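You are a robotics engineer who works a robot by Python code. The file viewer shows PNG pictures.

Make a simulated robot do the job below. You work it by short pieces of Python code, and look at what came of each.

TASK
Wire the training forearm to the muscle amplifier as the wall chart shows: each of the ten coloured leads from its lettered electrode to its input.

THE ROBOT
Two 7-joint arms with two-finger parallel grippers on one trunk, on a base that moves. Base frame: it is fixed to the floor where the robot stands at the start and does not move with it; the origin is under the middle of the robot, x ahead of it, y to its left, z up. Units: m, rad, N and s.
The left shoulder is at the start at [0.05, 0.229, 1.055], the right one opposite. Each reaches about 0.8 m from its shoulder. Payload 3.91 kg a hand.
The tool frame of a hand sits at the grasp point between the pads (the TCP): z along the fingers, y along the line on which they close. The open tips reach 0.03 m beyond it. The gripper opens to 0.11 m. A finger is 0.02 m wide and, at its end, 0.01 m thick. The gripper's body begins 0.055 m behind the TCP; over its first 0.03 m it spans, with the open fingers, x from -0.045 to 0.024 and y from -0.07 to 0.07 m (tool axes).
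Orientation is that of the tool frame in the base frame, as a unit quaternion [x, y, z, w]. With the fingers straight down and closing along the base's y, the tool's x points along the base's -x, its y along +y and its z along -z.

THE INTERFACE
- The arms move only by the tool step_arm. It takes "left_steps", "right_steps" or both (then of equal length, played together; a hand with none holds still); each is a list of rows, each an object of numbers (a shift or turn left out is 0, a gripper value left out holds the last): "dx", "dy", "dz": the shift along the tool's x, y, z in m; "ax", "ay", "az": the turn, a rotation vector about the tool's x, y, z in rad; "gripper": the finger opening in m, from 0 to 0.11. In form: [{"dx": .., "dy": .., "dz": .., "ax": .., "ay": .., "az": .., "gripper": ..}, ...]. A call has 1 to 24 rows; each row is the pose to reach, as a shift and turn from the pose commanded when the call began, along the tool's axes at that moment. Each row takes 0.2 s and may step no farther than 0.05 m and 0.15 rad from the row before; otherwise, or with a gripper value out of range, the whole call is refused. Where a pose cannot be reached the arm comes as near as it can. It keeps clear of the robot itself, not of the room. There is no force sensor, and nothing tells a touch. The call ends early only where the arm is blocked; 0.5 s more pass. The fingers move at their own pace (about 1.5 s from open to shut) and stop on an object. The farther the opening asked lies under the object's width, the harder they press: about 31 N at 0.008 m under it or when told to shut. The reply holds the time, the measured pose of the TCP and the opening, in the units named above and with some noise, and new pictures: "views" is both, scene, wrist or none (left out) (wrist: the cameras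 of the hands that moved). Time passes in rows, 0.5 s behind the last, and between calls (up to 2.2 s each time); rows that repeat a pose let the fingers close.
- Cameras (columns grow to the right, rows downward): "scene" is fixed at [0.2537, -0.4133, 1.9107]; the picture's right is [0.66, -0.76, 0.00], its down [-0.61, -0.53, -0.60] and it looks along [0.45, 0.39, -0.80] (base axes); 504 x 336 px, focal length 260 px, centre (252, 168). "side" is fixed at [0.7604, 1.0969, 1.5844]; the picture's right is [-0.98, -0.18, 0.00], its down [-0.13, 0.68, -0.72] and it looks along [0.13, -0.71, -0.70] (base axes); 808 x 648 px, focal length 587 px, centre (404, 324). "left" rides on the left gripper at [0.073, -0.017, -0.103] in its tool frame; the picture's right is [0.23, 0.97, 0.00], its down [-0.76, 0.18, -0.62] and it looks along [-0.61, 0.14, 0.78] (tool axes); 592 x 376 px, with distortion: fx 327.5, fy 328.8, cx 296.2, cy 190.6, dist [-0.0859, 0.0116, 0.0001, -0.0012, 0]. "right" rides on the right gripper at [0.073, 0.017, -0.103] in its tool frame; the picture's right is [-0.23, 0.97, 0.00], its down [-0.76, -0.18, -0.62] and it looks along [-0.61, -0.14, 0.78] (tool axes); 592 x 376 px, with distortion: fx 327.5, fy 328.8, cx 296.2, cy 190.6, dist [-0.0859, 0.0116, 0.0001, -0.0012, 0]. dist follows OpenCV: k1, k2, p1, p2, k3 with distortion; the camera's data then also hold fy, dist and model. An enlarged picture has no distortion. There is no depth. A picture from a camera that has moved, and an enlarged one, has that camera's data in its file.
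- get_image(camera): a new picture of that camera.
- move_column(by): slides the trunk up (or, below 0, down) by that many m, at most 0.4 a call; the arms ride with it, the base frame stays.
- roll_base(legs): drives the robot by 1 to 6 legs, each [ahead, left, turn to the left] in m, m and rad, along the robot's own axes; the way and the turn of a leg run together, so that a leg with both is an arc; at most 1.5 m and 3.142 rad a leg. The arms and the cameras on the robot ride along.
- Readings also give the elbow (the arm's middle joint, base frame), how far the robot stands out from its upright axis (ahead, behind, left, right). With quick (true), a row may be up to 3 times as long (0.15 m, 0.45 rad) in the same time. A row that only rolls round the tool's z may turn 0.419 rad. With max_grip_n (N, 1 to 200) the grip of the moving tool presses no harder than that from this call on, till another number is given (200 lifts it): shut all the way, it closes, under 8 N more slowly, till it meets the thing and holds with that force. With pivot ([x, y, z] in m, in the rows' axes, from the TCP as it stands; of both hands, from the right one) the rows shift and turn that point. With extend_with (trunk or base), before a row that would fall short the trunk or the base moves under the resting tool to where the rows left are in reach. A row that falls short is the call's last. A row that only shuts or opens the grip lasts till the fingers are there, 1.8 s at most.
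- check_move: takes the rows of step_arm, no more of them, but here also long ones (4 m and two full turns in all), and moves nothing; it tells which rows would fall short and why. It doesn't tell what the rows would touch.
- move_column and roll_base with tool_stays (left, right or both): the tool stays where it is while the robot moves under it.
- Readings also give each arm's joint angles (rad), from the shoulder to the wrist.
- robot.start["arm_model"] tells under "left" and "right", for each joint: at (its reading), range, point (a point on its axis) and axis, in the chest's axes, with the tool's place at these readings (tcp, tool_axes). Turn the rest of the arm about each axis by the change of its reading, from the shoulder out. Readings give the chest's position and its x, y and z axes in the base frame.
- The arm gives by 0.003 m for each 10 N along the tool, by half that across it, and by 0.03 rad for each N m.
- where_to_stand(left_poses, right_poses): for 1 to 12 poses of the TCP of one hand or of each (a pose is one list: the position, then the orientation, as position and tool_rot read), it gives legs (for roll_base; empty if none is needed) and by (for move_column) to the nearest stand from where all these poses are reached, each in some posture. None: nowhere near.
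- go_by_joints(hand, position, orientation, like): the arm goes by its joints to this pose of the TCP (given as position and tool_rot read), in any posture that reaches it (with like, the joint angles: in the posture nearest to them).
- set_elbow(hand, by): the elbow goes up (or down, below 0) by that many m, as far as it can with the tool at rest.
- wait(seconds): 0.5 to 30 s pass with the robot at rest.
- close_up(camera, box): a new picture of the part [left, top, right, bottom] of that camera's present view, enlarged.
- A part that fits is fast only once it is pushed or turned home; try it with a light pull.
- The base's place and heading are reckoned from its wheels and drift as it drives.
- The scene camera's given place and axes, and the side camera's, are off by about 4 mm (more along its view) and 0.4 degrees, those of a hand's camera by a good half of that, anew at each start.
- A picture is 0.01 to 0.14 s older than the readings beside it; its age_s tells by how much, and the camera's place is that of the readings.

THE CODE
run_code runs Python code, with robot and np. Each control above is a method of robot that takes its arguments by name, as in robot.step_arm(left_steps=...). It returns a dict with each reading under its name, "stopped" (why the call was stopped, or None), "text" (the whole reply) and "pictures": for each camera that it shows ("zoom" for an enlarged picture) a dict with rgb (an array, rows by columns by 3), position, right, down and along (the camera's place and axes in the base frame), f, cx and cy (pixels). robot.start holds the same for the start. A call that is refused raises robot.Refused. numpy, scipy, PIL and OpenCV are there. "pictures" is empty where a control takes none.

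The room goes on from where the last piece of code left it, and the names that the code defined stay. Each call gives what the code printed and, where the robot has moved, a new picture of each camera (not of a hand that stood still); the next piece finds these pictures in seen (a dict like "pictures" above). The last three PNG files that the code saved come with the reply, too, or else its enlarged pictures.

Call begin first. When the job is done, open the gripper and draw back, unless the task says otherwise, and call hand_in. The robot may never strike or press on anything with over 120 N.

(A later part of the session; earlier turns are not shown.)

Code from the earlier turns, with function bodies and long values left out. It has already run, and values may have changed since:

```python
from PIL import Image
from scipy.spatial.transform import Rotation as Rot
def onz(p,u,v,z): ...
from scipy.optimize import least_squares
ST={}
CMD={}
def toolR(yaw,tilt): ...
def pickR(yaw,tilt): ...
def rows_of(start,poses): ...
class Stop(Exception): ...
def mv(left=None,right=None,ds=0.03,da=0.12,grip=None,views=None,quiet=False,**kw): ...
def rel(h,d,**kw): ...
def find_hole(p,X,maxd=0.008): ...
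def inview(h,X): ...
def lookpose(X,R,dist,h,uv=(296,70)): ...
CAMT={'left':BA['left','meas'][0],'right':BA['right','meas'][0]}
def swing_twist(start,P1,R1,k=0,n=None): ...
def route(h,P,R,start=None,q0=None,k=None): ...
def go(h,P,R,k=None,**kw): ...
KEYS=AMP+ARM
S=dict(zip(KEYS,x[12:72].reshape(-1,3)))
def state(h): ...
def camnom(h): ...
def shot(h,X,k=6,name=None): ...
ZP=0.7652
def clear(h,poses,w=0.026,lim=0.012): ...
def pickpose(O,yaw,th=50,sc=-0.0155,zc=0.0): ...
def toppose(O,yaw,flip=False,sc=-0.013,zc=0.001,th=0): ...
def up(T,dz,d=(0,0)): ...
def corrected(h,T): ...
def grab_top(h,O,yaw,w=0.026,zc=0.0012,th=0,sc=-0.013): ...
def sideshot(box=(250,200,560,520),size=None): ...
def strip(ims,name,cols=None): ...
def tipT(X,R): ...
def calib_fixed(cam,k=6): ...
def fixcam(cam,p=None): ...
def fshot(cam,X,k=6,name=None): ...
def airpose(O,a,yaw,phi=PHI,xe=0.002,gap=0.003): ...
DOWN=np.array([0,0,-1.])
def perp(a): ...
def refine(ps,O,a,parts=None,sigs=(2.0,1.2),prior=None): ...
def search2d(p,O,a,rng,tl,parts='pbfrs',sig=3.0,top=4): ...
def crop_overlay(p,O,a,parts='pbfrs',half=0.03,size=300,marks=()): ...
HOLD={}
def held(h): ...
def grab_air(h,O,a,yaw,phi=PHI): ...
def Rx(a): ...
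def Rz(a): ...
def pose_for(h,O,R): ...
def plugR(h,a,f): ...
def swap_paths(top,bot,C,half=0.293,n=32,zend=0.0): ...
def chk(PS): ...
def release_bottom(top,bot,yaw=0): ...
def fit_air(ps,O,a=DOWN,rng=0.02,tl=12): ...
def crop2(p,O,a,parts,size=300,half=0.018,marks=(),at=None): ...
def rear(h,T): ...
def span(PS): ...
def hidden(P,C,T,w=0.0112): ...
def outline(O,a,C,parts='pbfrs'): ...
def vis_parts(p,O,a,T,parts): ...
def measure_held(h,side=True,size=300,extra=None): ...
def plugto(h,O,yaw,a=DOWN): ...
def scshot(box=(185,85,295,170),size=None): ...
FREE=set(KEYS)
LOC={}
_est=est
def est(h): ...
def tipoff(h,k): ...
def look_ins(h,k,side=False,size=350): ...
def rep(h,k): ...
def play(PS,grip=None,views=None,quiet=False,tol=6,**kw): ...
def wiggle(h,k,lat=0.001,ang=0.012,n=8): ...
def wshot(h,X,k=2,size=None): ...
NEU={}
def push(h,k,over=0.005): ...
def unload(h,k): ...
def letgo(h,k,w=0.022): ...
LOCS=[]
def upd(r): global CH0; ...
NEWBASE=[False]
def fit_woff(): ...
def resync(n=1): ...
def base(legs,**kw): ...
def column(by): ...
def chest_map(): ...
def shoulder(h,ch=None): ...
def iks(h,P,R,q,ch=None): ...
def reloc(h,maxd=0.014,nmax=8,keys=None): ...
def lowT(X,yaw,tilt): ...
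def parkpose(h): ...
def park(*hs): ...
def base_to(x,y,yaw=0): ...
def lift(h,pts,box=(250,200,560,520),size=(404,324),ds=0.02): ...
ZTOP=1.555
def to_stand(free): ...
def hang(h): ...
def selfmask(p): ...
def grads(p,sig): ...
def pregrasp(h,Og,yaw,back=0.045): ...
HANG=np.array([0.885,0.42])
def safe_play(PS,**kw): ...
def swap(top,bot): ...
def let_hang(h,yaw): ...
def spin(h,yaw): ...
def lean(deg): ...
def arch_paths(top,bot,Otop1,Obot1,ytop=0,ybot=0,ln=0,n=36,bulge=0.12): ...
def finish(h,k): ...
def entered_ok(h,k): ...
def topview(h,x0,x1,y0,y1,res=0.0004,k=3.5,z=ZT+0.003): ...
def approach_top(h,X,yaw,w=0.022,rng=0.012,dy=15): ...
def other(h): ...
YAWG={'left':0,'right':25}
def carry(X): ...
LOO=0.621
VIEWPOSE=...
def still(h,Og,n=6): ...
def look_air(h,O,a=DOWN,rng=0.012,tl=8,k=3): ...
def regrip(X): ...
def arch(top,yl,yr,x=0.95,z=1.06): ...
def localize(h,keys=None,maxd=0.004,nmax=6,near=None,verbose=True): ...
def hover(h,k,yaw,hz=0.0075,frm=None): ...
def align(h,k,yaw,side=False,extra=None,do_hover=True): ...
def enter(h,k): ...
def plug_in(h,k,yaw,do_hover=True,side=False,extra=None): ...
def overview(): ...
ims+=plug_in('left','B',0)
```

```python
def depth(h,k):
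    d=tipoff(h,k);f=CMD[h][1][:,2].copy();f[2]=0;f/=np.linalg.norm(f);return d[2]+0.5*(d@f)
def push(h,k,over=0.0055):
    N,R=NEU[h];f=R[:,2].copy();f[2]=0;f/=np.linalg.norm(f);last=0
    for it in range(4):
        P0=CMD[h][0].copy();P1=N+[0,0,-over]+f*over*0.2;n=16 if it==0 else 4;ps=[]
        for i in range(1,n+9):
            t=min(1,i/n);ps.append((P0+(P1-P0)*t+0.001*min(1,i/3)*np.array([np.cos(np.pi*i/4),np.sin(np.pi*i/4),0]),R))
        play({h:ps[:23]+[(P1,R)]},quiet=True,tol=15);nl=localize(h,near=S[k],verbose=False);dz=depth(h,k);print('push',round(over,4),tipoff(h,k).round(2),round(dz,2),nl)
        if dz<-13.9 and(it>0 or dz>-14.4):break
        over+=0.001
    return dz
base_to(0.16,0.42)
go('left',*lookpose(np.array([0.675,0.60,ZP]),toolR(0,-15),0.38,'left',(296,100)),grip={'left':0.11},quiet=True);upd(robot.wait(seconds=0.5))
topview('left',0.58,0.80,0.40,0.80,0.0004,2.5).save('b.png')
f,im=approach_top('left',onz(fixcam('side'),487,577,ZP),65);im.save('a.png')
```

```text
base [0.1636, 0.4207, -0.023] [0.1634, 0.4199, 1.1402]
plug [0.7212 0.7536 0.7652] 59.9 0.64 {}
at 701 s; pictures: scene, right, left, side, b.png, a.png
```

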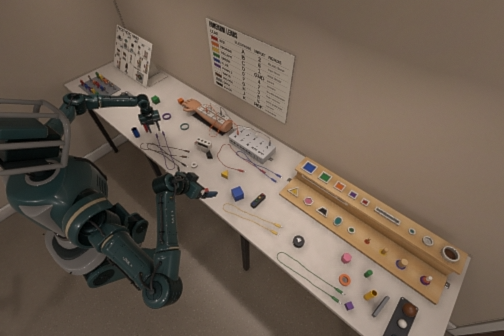

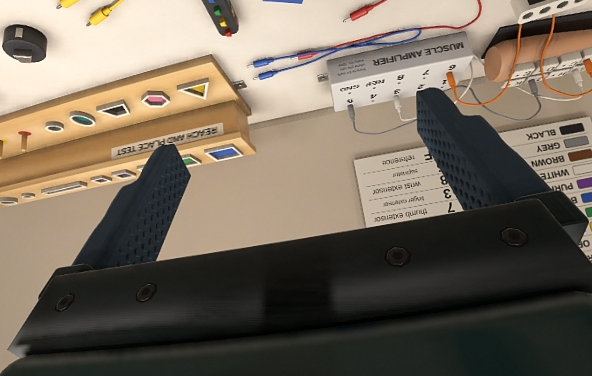

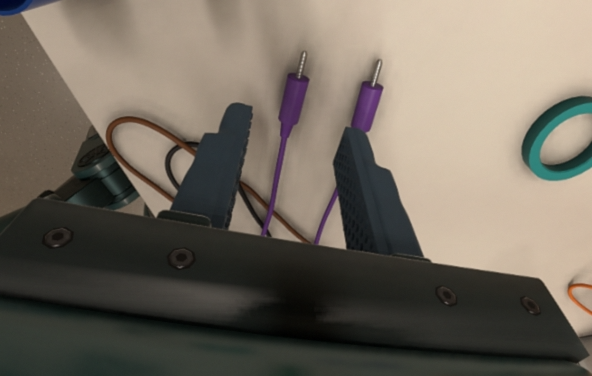

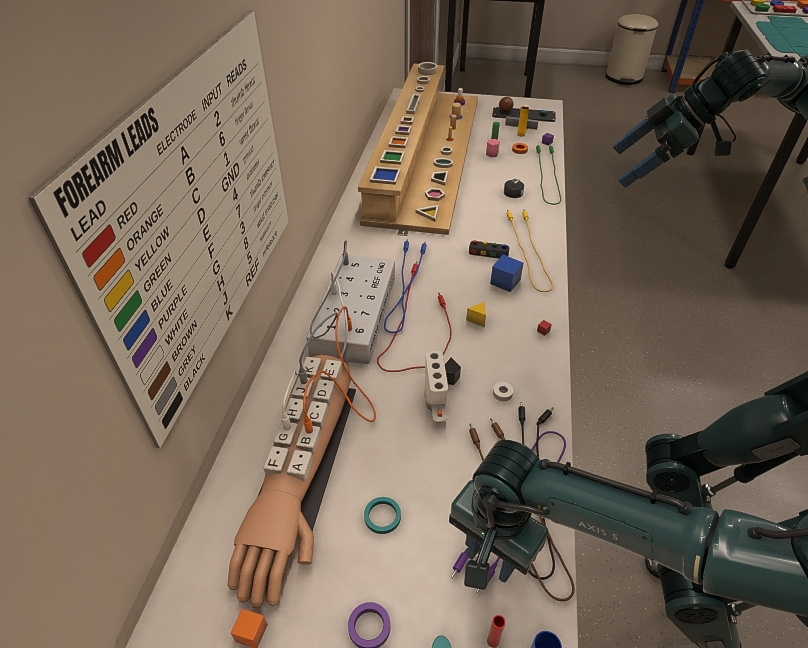

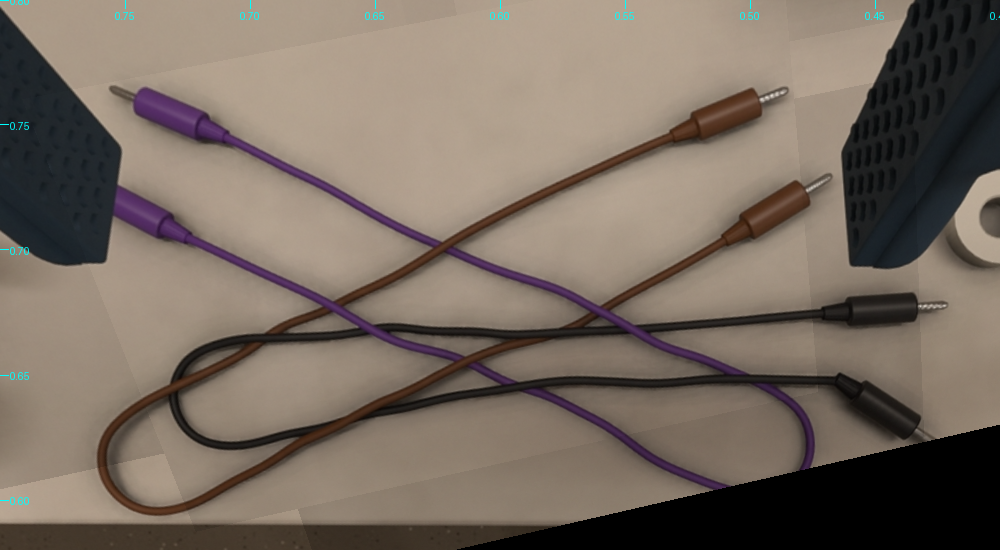

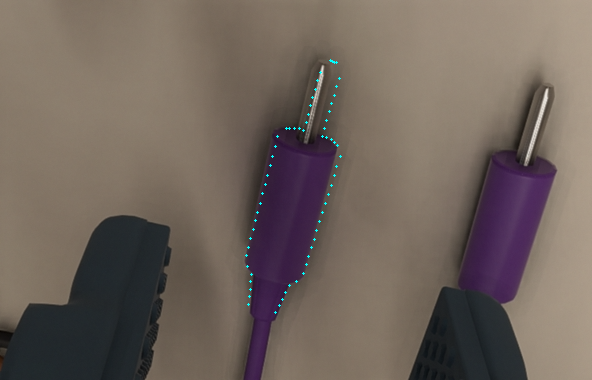

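```python
go('right',*lookpose(np.array([0.68,0.58,0.82]),toolR(75,25),0.48,'right',(296,95)),grip={'right':0.11});
def liftw(h,pts,X,k=1.6,ds=0.015):
    ims=[]
    for pt in pts:
        lift(h,[pt],ds=ds);upd(robot.wait(seconds=0.5));ims.append(wshot(other(h),X,k,(474,304)))
    return ims
HOLD['left']=grab_top('left',f[0],f[1]+2,w=0.024,zc=0.0012)
ims=liftw('left',[([0.71,0.725,0.81],pickR(60,5)),([0.675,0.65,0.88],pickR(50,25)),([0.655,0.58,0.95],pickR(35,45)),([0.645,0.53,1.02],pickR(15,65))],[0.68,0.58,0.82])
strip(ims[1:],'a.png')
```

```text
right [0.5949 0.3535 1.0845] err [ 0.4 -0.2  0. ] w 0.1096 q [ 1.68  0.67 -1.34  1.87  1.78 -1.4  -0.09]
grabbed 0.0104 [-1.3 -1.4  1. ]
at 717 s; pictures: scene, right, left, side, a.png
```

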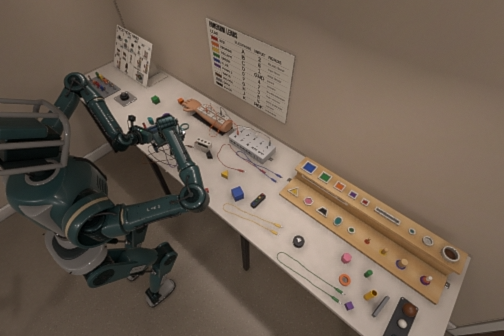

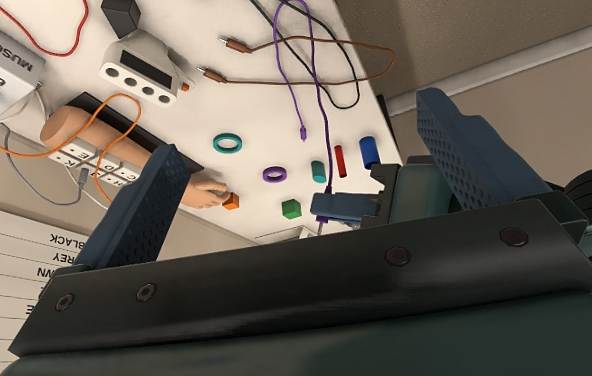

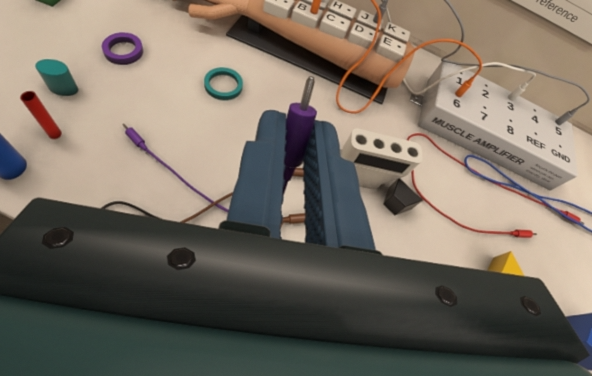

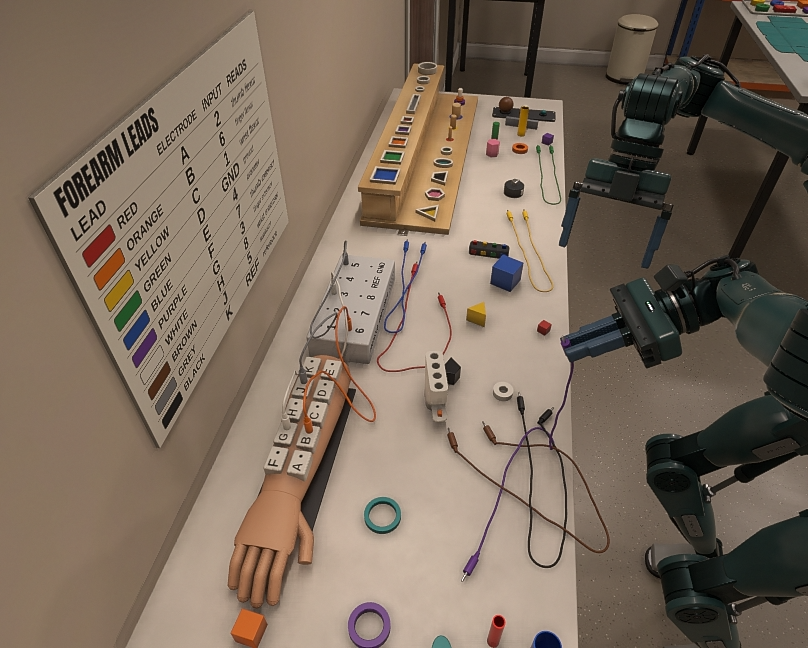

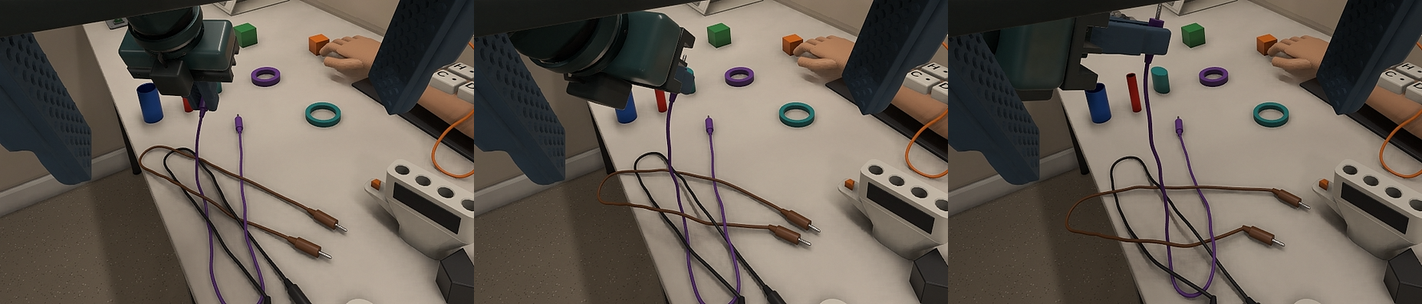

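```python
sideshot((430,370,630,600)).save('a.png')
```

```text
at 717 s; pictures: a.png
```

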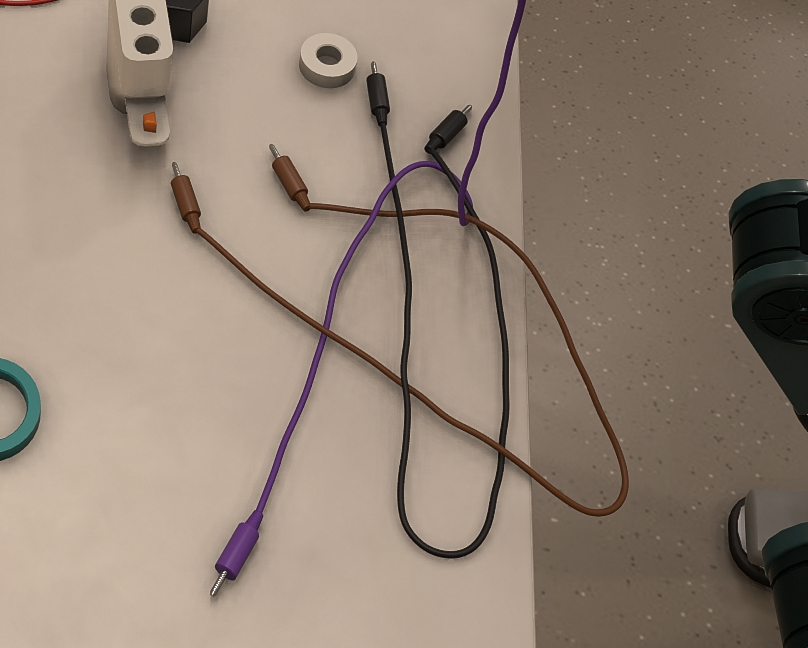

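```python
ims=lift('left',[([0.70,0.53,1.05],pickR(5,75)),([0.745,0.54,1.09],pickR(0,85)),([0.76,0.56,1.14],pickR(0,90))],(430,300,630,600),(485,389),ds=0.01)
strip(ims,'a.png')
```

```text
at 723 s; pictures: scene, left, side, a.png
```

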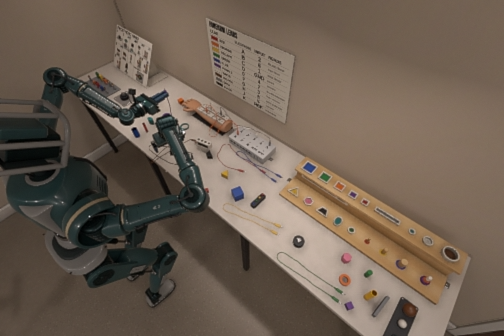

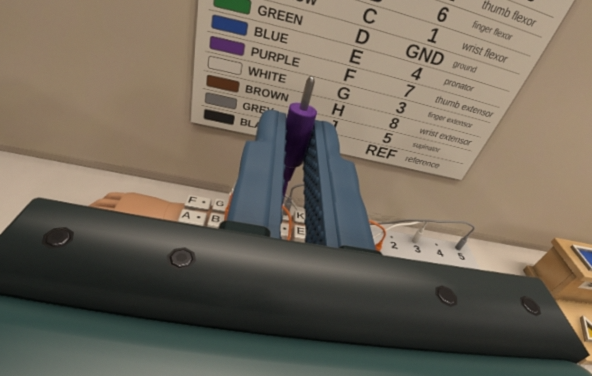

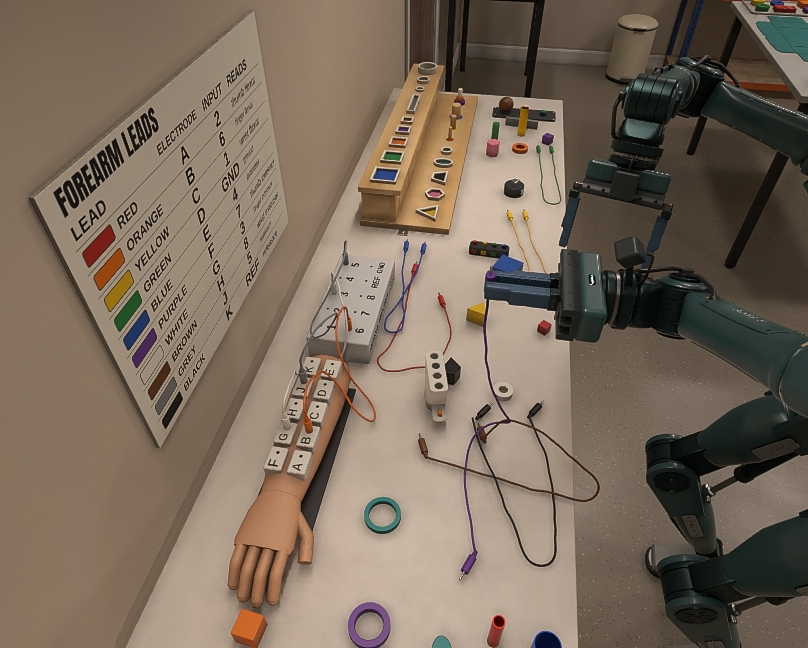

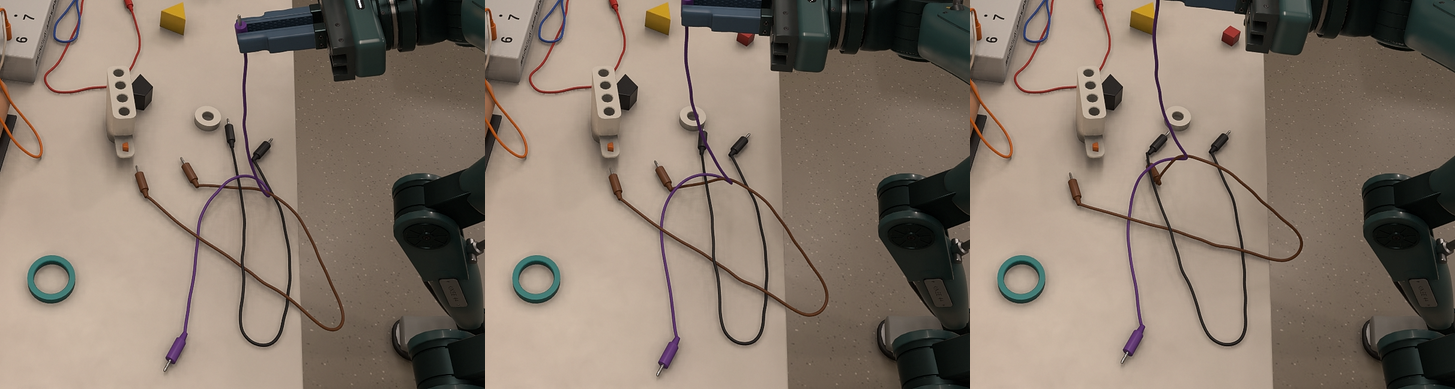

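```python
ims=liftw('left',[([0.77,0.58,1.19],pickR(0,90)),([0.77,0.60,1.24],pickR(0,90)),([0.77,0.61,1.29],pickR(0,90))],[0.70,0.58,0.84],1.5,ds=0.01)
strip(ims,'a.png')
```

```text
at 730 s; pictures: scene, left, side, a.png
```

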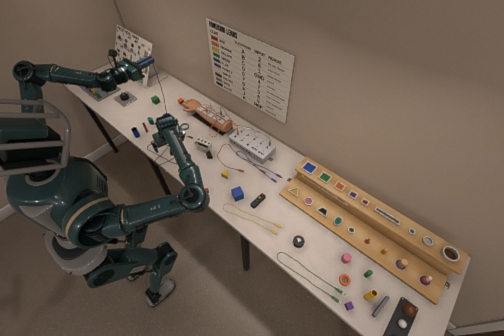

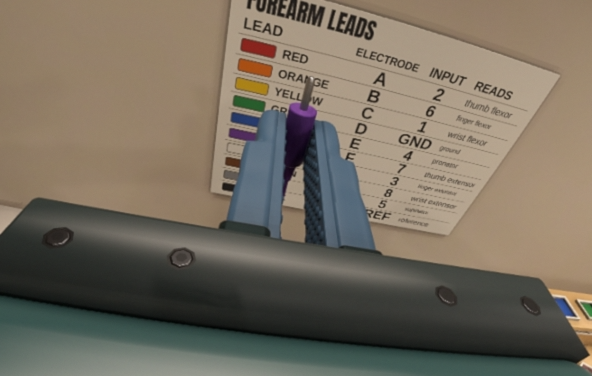

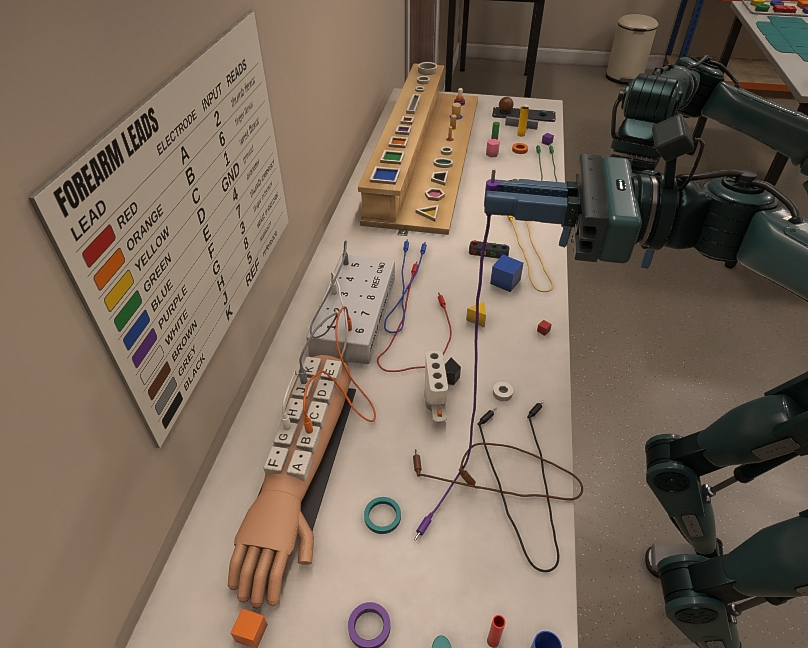

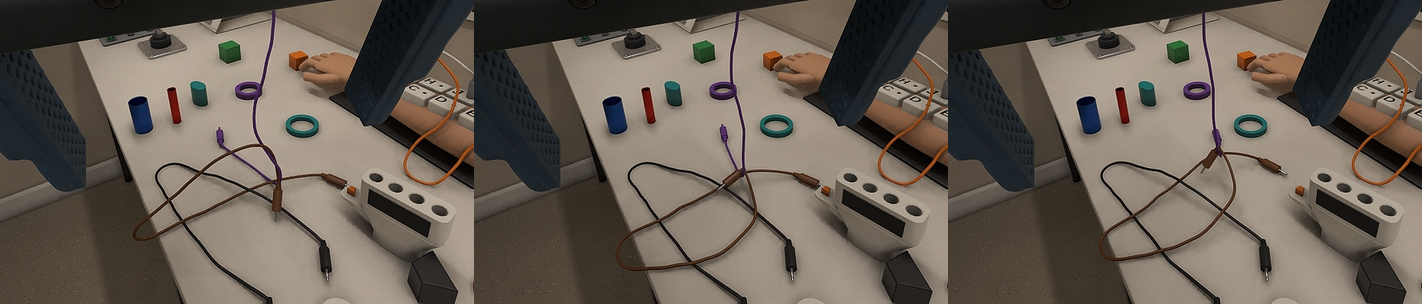

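```python
ims=liftw('left',[([0.79,0.62,1.34],pickR(0,90)),([0.79,0.62,1.39],pickR(0,90)),([0.79,0.62,1.44],pickR(0,90))],[0.74,0.60,0.82],2,ds=0.01)
strip(ims,'a.png')
```

```text
at 738 s; pictures: scene, left, side, a.png
```

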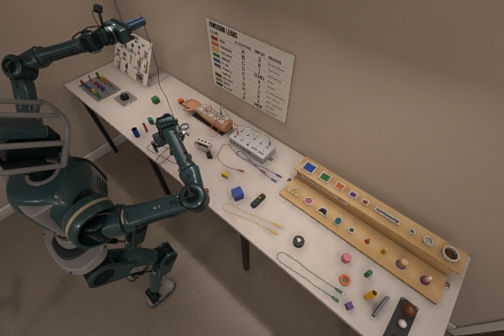

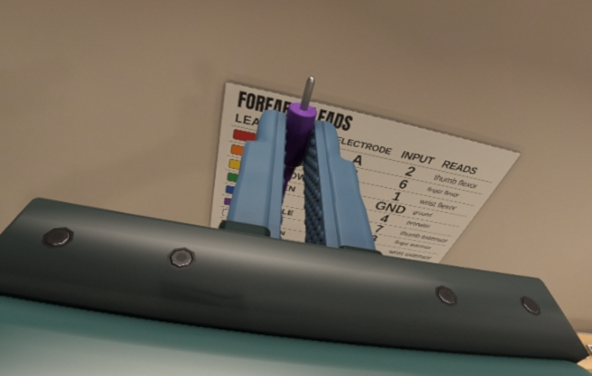

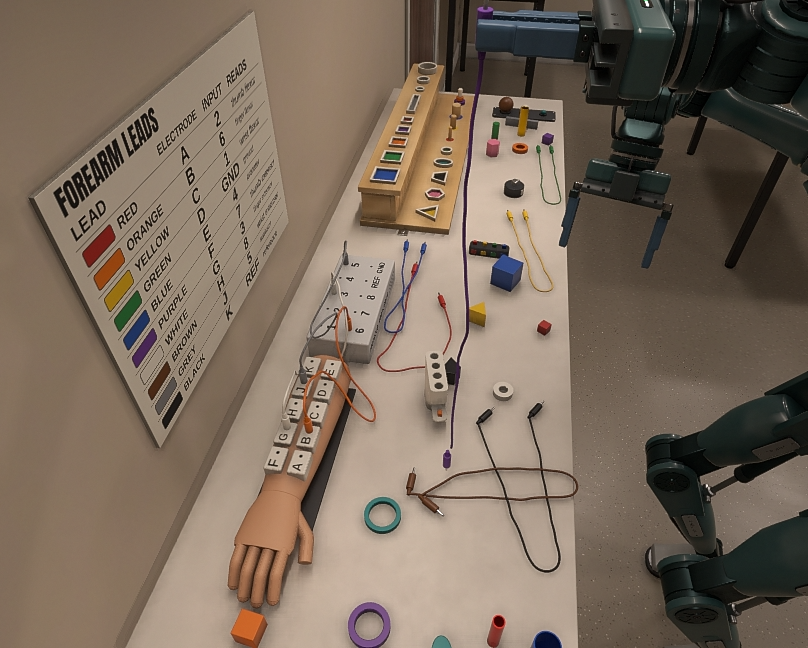

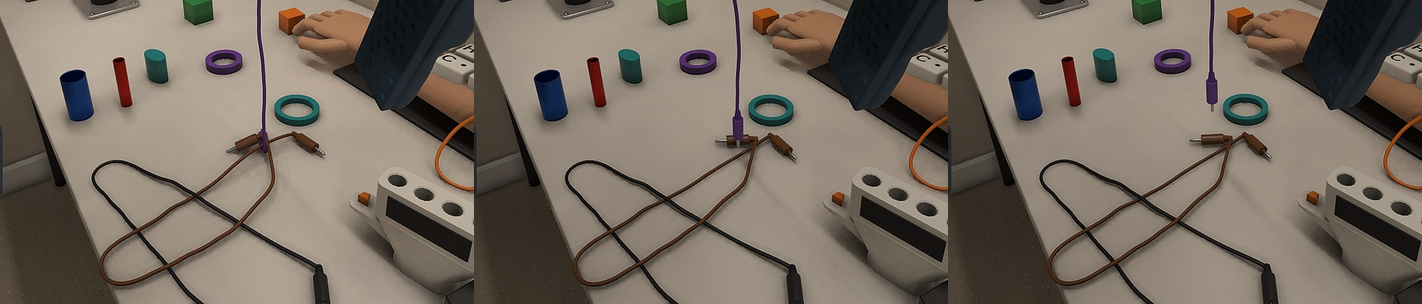

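```python
def carry(X):
    Y=other(X);c,C=chest_map();O=CMD[X][0]+CMD[X][1]@HOLD[X][0]
    go(X,*pose_for(X,np.r_[O[:2],ZTOP],plugR(X,-DOWN,[1,0,0])),quiet=True);park(Y)
    T=pose_for(X,np.array([c[0]+0.485,c[1]+0.02,ZTOP]),plugR(X,-DOWN,[1,0,0]));mv(**{X:T},ds=0.015,quiet=True)
    if np.hypot(c[0]-0.40,c[1]-0.40)>0.02:
        base_to(0.40,0.40);go(Y,*VIEWPOSE[Y],grip={Y:0.11},quiet=True);ok=reloc(Y,0.02) and reloc(Y,0.004)
        if not ok:raise Stop('reloc failed')
        LOCS.pop(0);fit_woff()
    Og=np.r_[HANG,ZTOP-LOO];pregrasp(Y,Og,YAWG[Y],0.10);hang(X);upd(robot.wait(seconds=8));pregrasp(Y,Og,YAWG[Y]);upd(robot.wait(seconds=8))
carry('left');regrip('left')
```

```text
base [0.4056, 0.3974, -0.014] [0.407, 0.3974, 1.1395]
right reloc ['REF', '8', 'GND', '7', '4', '2', '1'] [-0.2  1.5 -0.2 -1.  -2.4  0.4] res 2.9
right reloc ['REF', '8', 'GND', '7', '4', '2', '1'] [ 0.  -0.3  0.3  0.3 -1.8  1.4] res 0.7
air [0.8909 0.4195 0.9367] [ 0.013  0.004 -1.   ] score 0.66 0.84
air [0.8865 0.4191 0.9366] [ 0.004  0.002 -1.   ] score 0.81 0.91
air [0.8865 0.4191 0.9366] [ 0.006  0.002 -1.   ] score 0.81 0.91
clear {}
before closing [ 7.6  0.3 36.4] [0.639 0.003 0.769]
width 0.0106
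right held [ 6.2 -0.  36. ] [ 0.633 -0.003  0.775] tip moved [0.8 0.4 1.2] score 0.75 [34, 44]
Traceback (most recent call last):
  File "code68", line 18, in let_hang
    pregrasp(h,Og,yaw);upd(robot.wait(seconds=1.5));return Og
    ~~~~~~~~^^^^^^^^^^
  File "code67", line 24, in pregrasp
    T=airpose(Og,DOWN,yaw);go(h,T[0]-hdir(yaw)*back+[0,0,0.012],T[1],grip={h:0.06},quiet=True)
                           ~~^^^^^^^^^^^^^^^^^^^^^^^^^^^^^^^^^^^^^^^^^^^^^^^^^^^^^^^^^^^^^^^^^
  File "code19", line 30, in go
    def go(h,P,R,k=None,**kw): return play({h:route(h,P,R,k=k)[0]},**kw)
                                              ~~~~~^^^^^^^^^^^
  File "code19", line 29, in route
    raise Stop(f'no route {[(round(o[0],3),o[2].round(2),o[4]) for o in out]}')
Stop: no route [(np.float64(0.007), array([ 1.07,  0.27, -1.19,  2.16,  0.49, -2.01,  1.38]), 0), (np.float64(0.499), array([-1.15, -0.4 , -1.12,  2.33,  1.27, -0.09,  3.  ]), 1)]
at 801 s; pictures: scene, right, left, side, 1535_zoom.png, 1539_zoom.png, 1540_zoom.png
```

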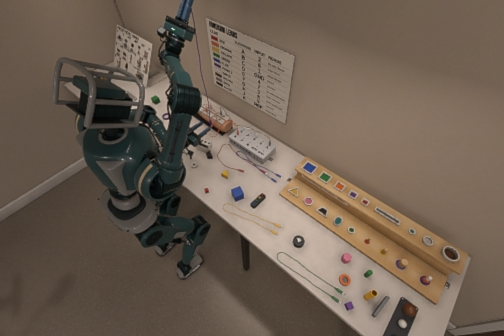

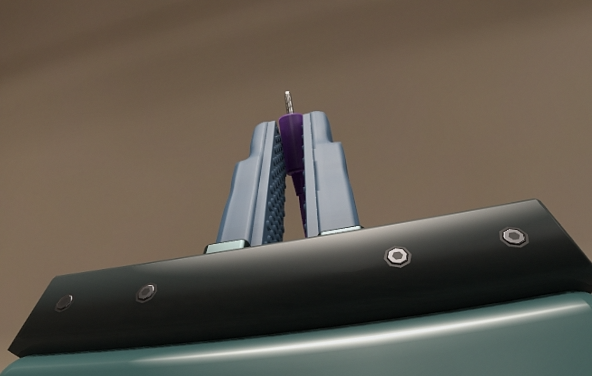

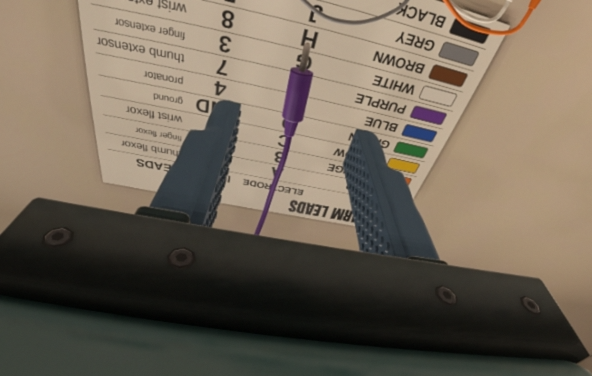

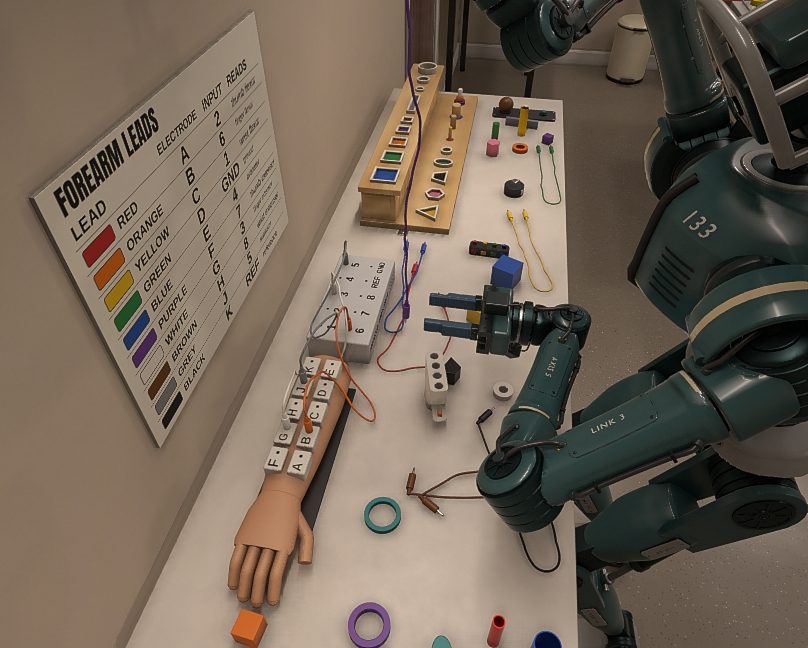

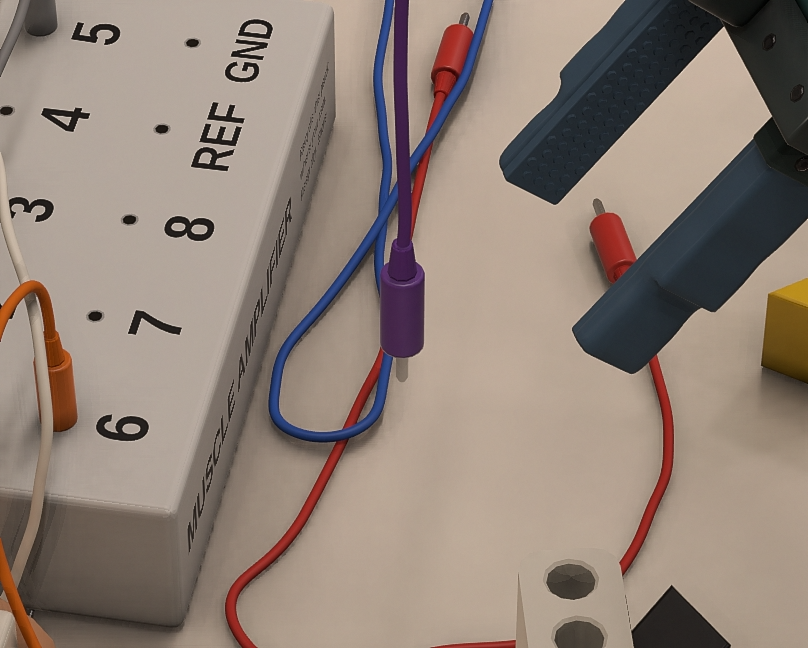

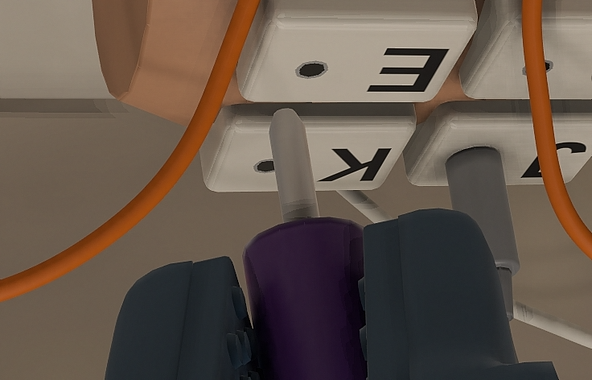

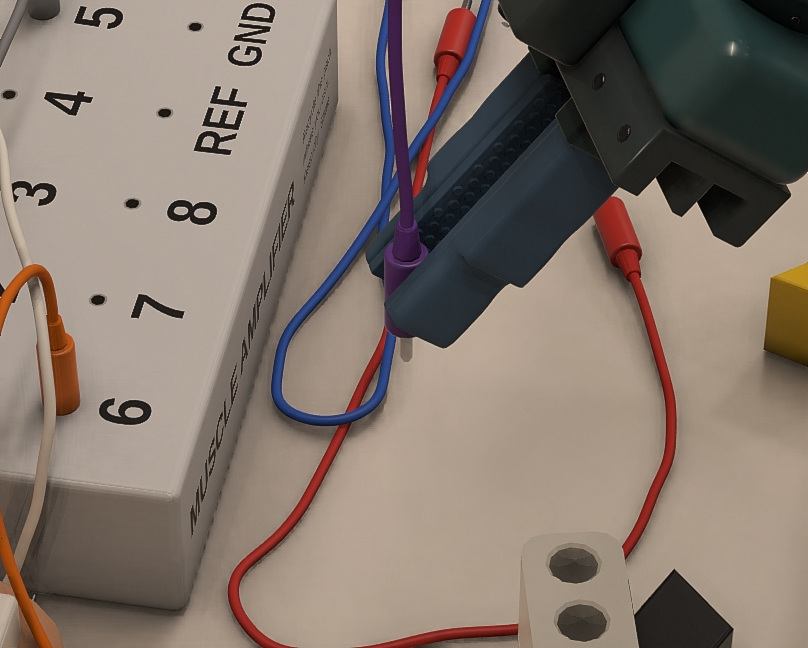

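```python
def elbow(h,by):
    r=upd(robot.set_elbow(hand=h,by=by));print(h,'elbow',ST[h+'_elbow'],np.round(ST[h+'_joint angles'],2),((_est(h)[0]-CMD[h][0])*1000).round(1))
_route=route
def route(h,P,R,start=None,q0=None,k=None):
    try:return _route(h,P,R,start,q0,k)
    except Stop as e:
        ps=swing_twist(CMD[h],np.array(P,float),R,0);st=max(1,int(np.ceil(len(ps)/22)));sub=ps[st-1::st]+[ps[-1]]
        t=robot.check_move(**{h+'_steps':rows_of(CMD[h],sub)})['text']
        if 'every row is in reach' in t:return ps,None
        raise Stop(str(e)+t)
print(ST['left_elbow']);elbow('left',0.12)
def regrip2(X):
    Og=np.r_[HANG,ZTOP-LOO];pregrasp(X,Og,YAWG[X]);upd(robot.wait(seconds=2));Oa,aa,i2=still(X,Og)
    grab_air(X,Oa,aa,YAWG[X]);i2+=measure_held(X,side=(X=='right'),size=240);return i2
ims=regrip2('left');ims+=arch('right',0.63,0.30);strip(ims,'a.png')
```

```text
[0.7043, 0.7071, 0.9664]
left elbow [0.7569, 0.6799, 1.0436] [ 1.28  0.25 -2.02  2.13 -0.41 -2.    1.86] [-0.2  0.7  0.5]
air [0.8877 0.4194 0.9368] [ 0.054 -0.03  -0.998] score 0.81 0.9
air [0.8877 0.4193 0.9368] [ 0.054 -0.031 -0.998] score 0.81 0.9
clear {}
before closing [ 6.  -0.1 37. ] [ 0.645 -0.004  0.764]
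width 0.0105
left held [ 5.7 -0.  36.8] [ 0.633 -0.002  0.774] tip moved [ 0.3 -0.   0.3] score 0.67 [35]
left held [ 5.7 -0.1 37. ] [ 0.631 -0.002  0.775] tip moved [ 0.1 -0.  -0.1] score 0.71 [34, 36]
at 823 s; pictures: scene, right, left, side, a.png
```

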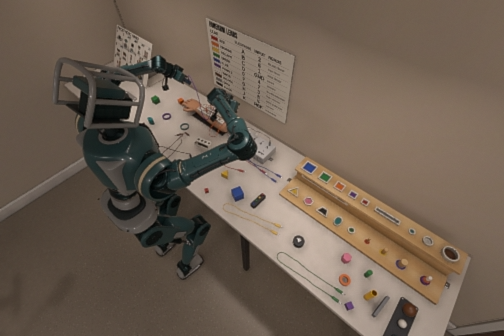

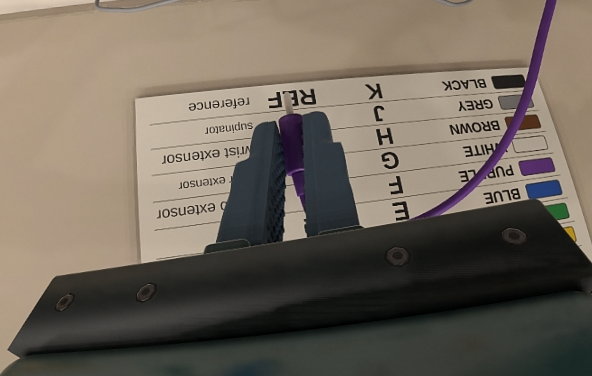

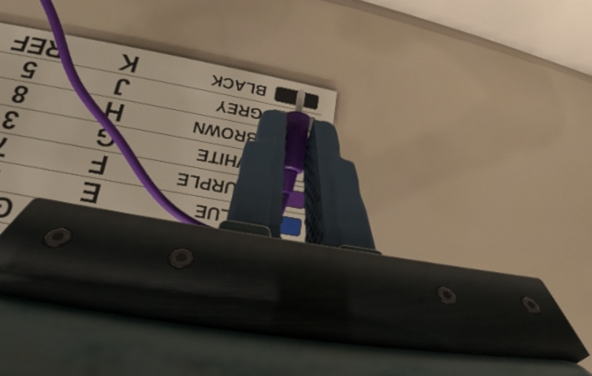

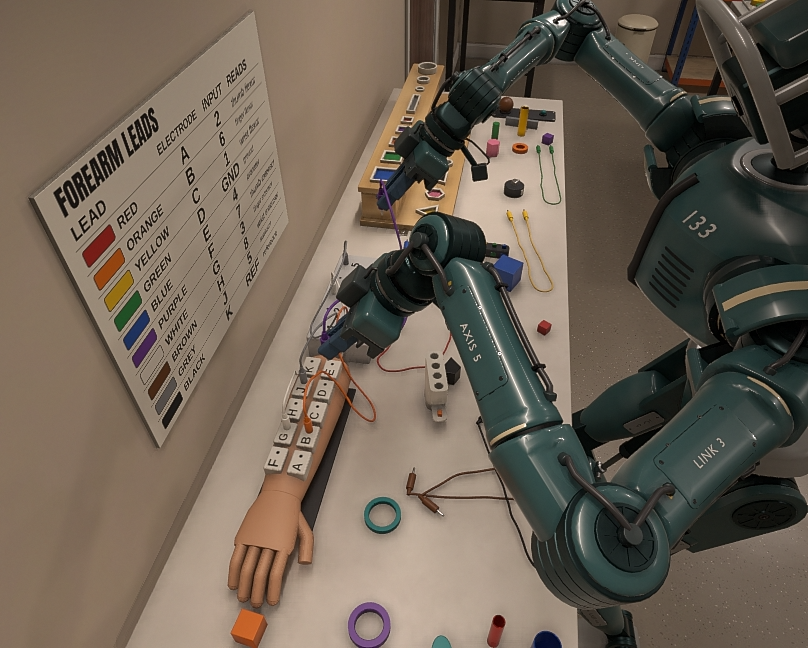

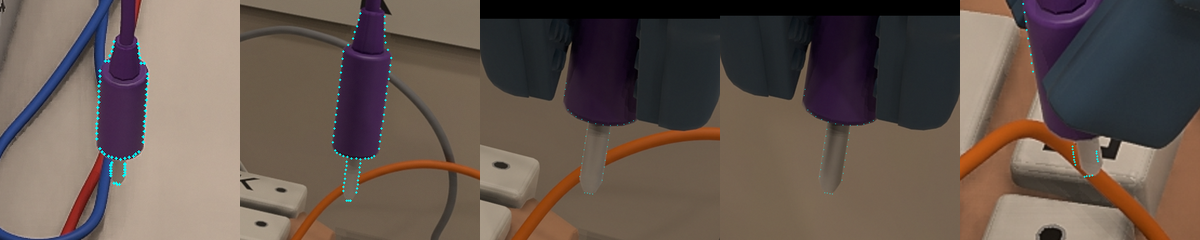

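```python
print(ST['left_elbow'],ST['right_elbow'])
def lay_front(kl,kr,yl=0,yr=15,x=0.945,zl=0.93,zr=0.89):
    mv(left=plugto('left',[x,S[kl][1],zl],yl),right=plugto('right',[x,S[kr][1]-0.01,zr],yr),ds=0.02,quiet=True)
lay_front('F','7')
mv(left=plugto('left',[1.0,0.65,0.92],0),right=plugto('right',[0.985,0.29,0.86],15),ds=0.015,quiet=True)
ims=plug_in('right','7',15);strip(ims,'a.png')
go('right',[0.85,0.12,1.03],toolR(15,35),quiet=True)
ims+=plug_in('left','F',-5);strip(ims,'a.png');overview()
```

```text
[0.6638, 0.8583, 1.142] [0.6816, -0.0092, 1.2598]
right loc ['7', '8', '1', 'REF', '4'] [-0.5  0.6 -0.1 -0.4  0.1  0.8] res 0.2
right held [ 5.9 -0.  35.9] [ 0.623 -0.005  0.782] tip moved [0.3 0.  0.3] score 0.83 [34]
off [[0.3, 0.2, 8.3], [-0.6, 0.9, 5.2]] [ 0.6 -0.1  2.8]
entered [ 0.14 -0.04 -2.57]
push 0.0055 [  0.08  -0.03 -14.17] -14.14 4
light pull [ -0.    -0.06 -14.13]
left loc ['F', 'A', 'H'] [ 0.1 -0.4  0.2  1.2 -0.  -0.6] res 0.4
left held [ 6.   0.  37.1] [ 0.648 -0.003  0.762] tip moved [-0.4  0.1 -0.2] score 0.7 [35]
off [[-0.6, 0.3, 7.4], [1.0, 0.1, 5.3]] [-0.5 -0.5  2.6]
entered [-0.32 -0.15 -2.61]
push 0.0055 [ -0.31  -0.11 -14.43] -14.58 3
push 0.0065 [ -0.29  -0.11 -14.47] -14.61 3
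light pull [ -0.38  -0.1  -14.4 ]
at 867 s; pictures: scene, right, left, side, a.png, b.png
```

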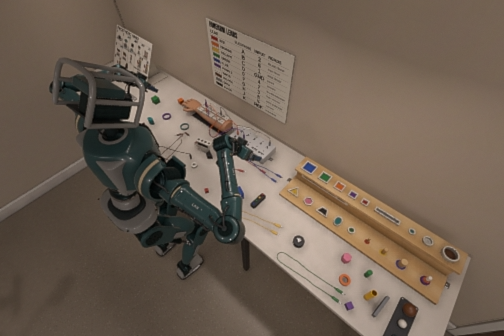

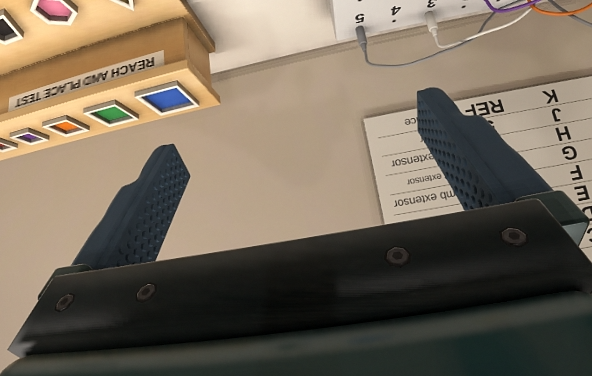

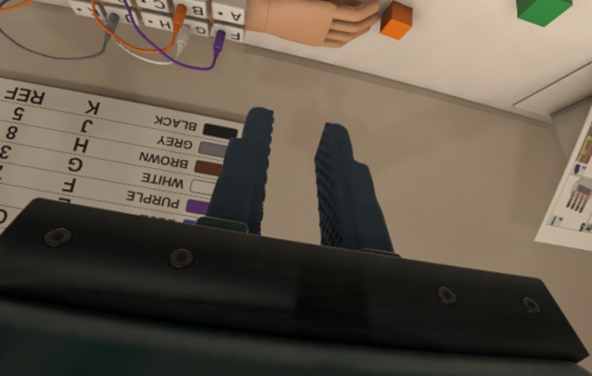

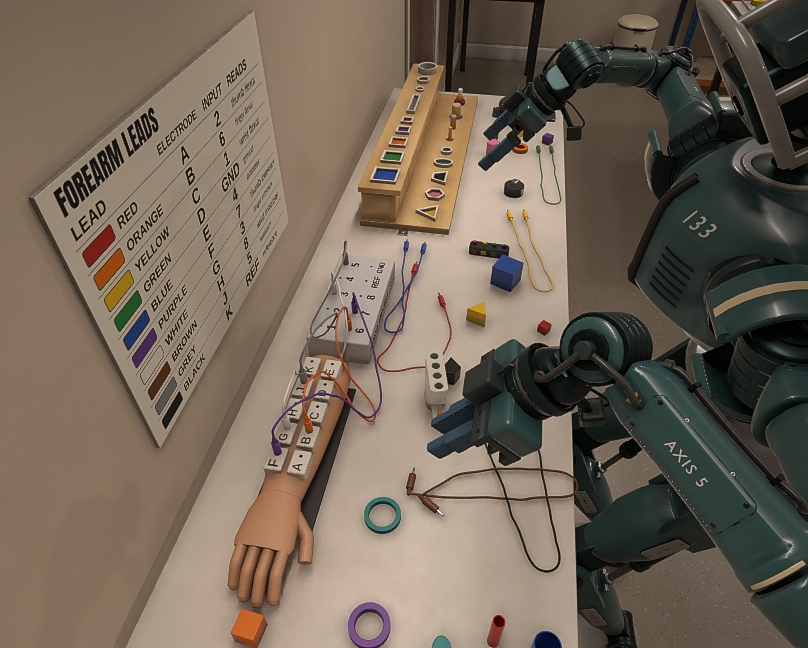

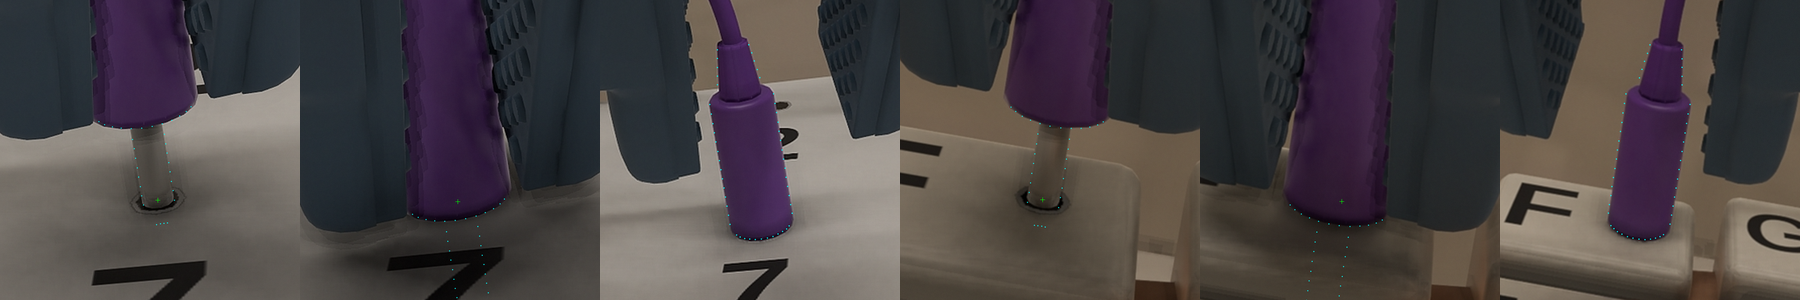

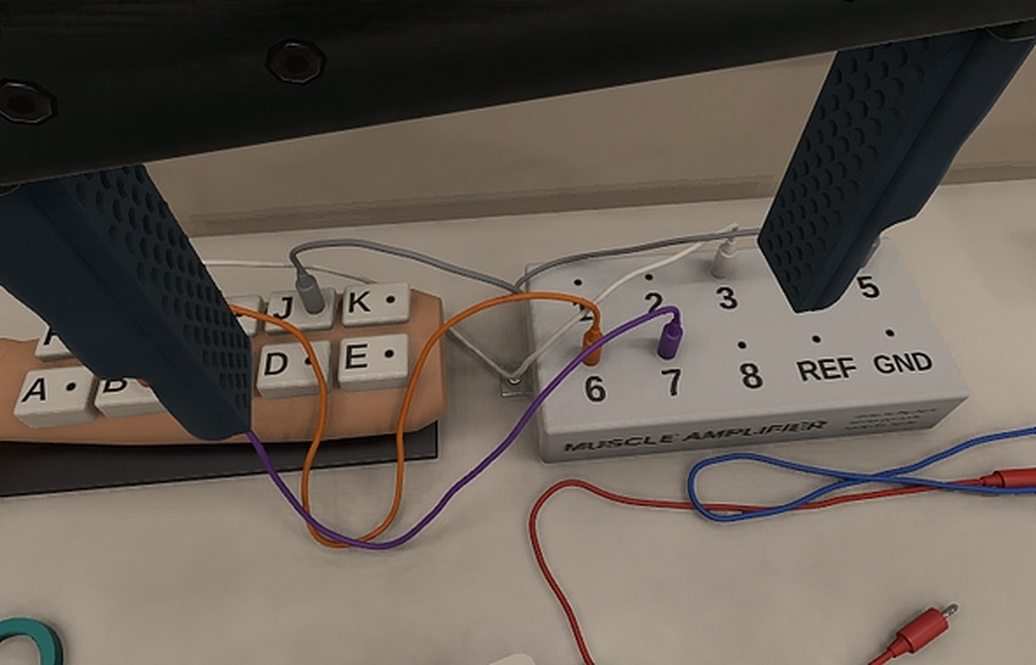

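```python
X=onz(fixcam('side'),442,300,ZP);print(X)
f,im=approach_top('right',X,-72,dy=20);im.save('a.png')
```

```text
[0.8524 0.1785 0.7652]
plug [0.8584 0.1675 0.7652] -66.9 0.75 {}
at 872 s; pictures: scene, right, side, a.png
```

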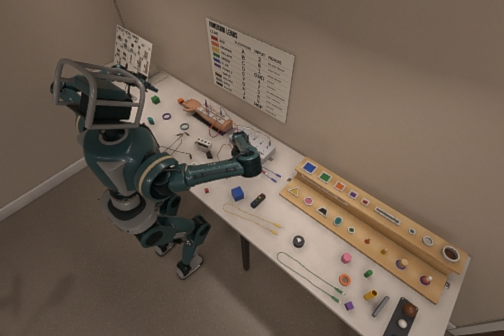

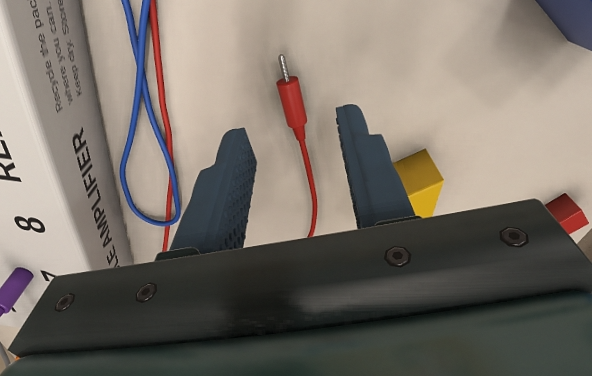

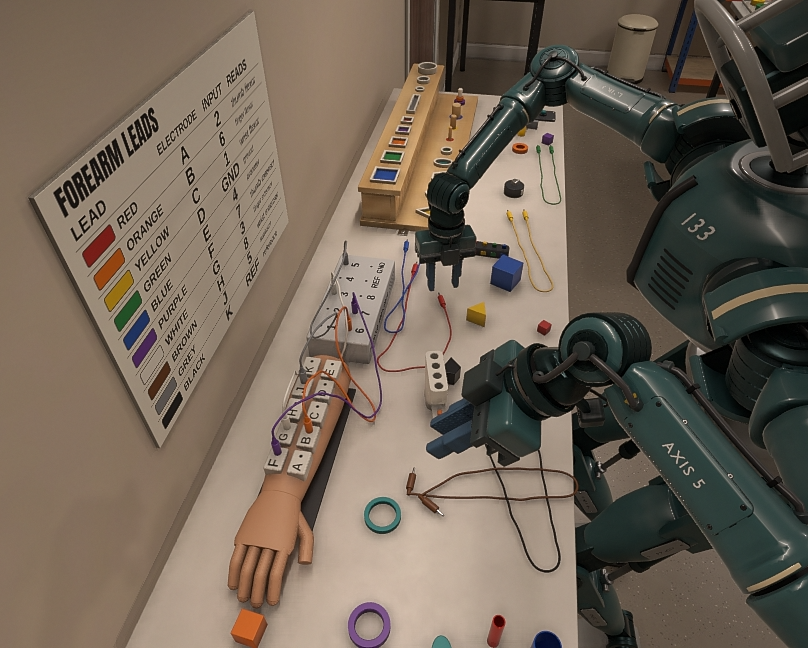

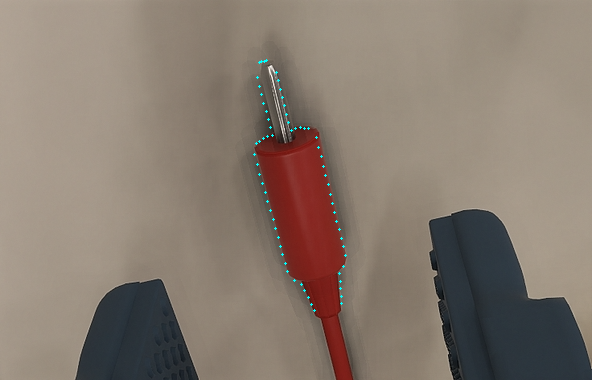

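```python
HOLD['right']=grab_top('right',f[0],f[1],w=0.024,zc=0.0012)
ims=lift('right',[([0.85,0.19,0.82],pickR(-67,5)),([0.85,0.22,0.92],pickR(-55,25)),([0.86,0.26,1.02],pickR(-35,50)),([0.87,0.30,1.11],pickR(-10,75)),([0.88,0.33,1.19],pickR(0,90)),([0.885,0.34,1.26],pickR(0,90))],(340,220,500,400),(404,324),ds=0.013)
strip(ims[2:],'a.png')
```

```text
grabbed 0.0105 [-0.4  1.1  0.7]
at 887 s; pictures: scene, right, side, a.png
```

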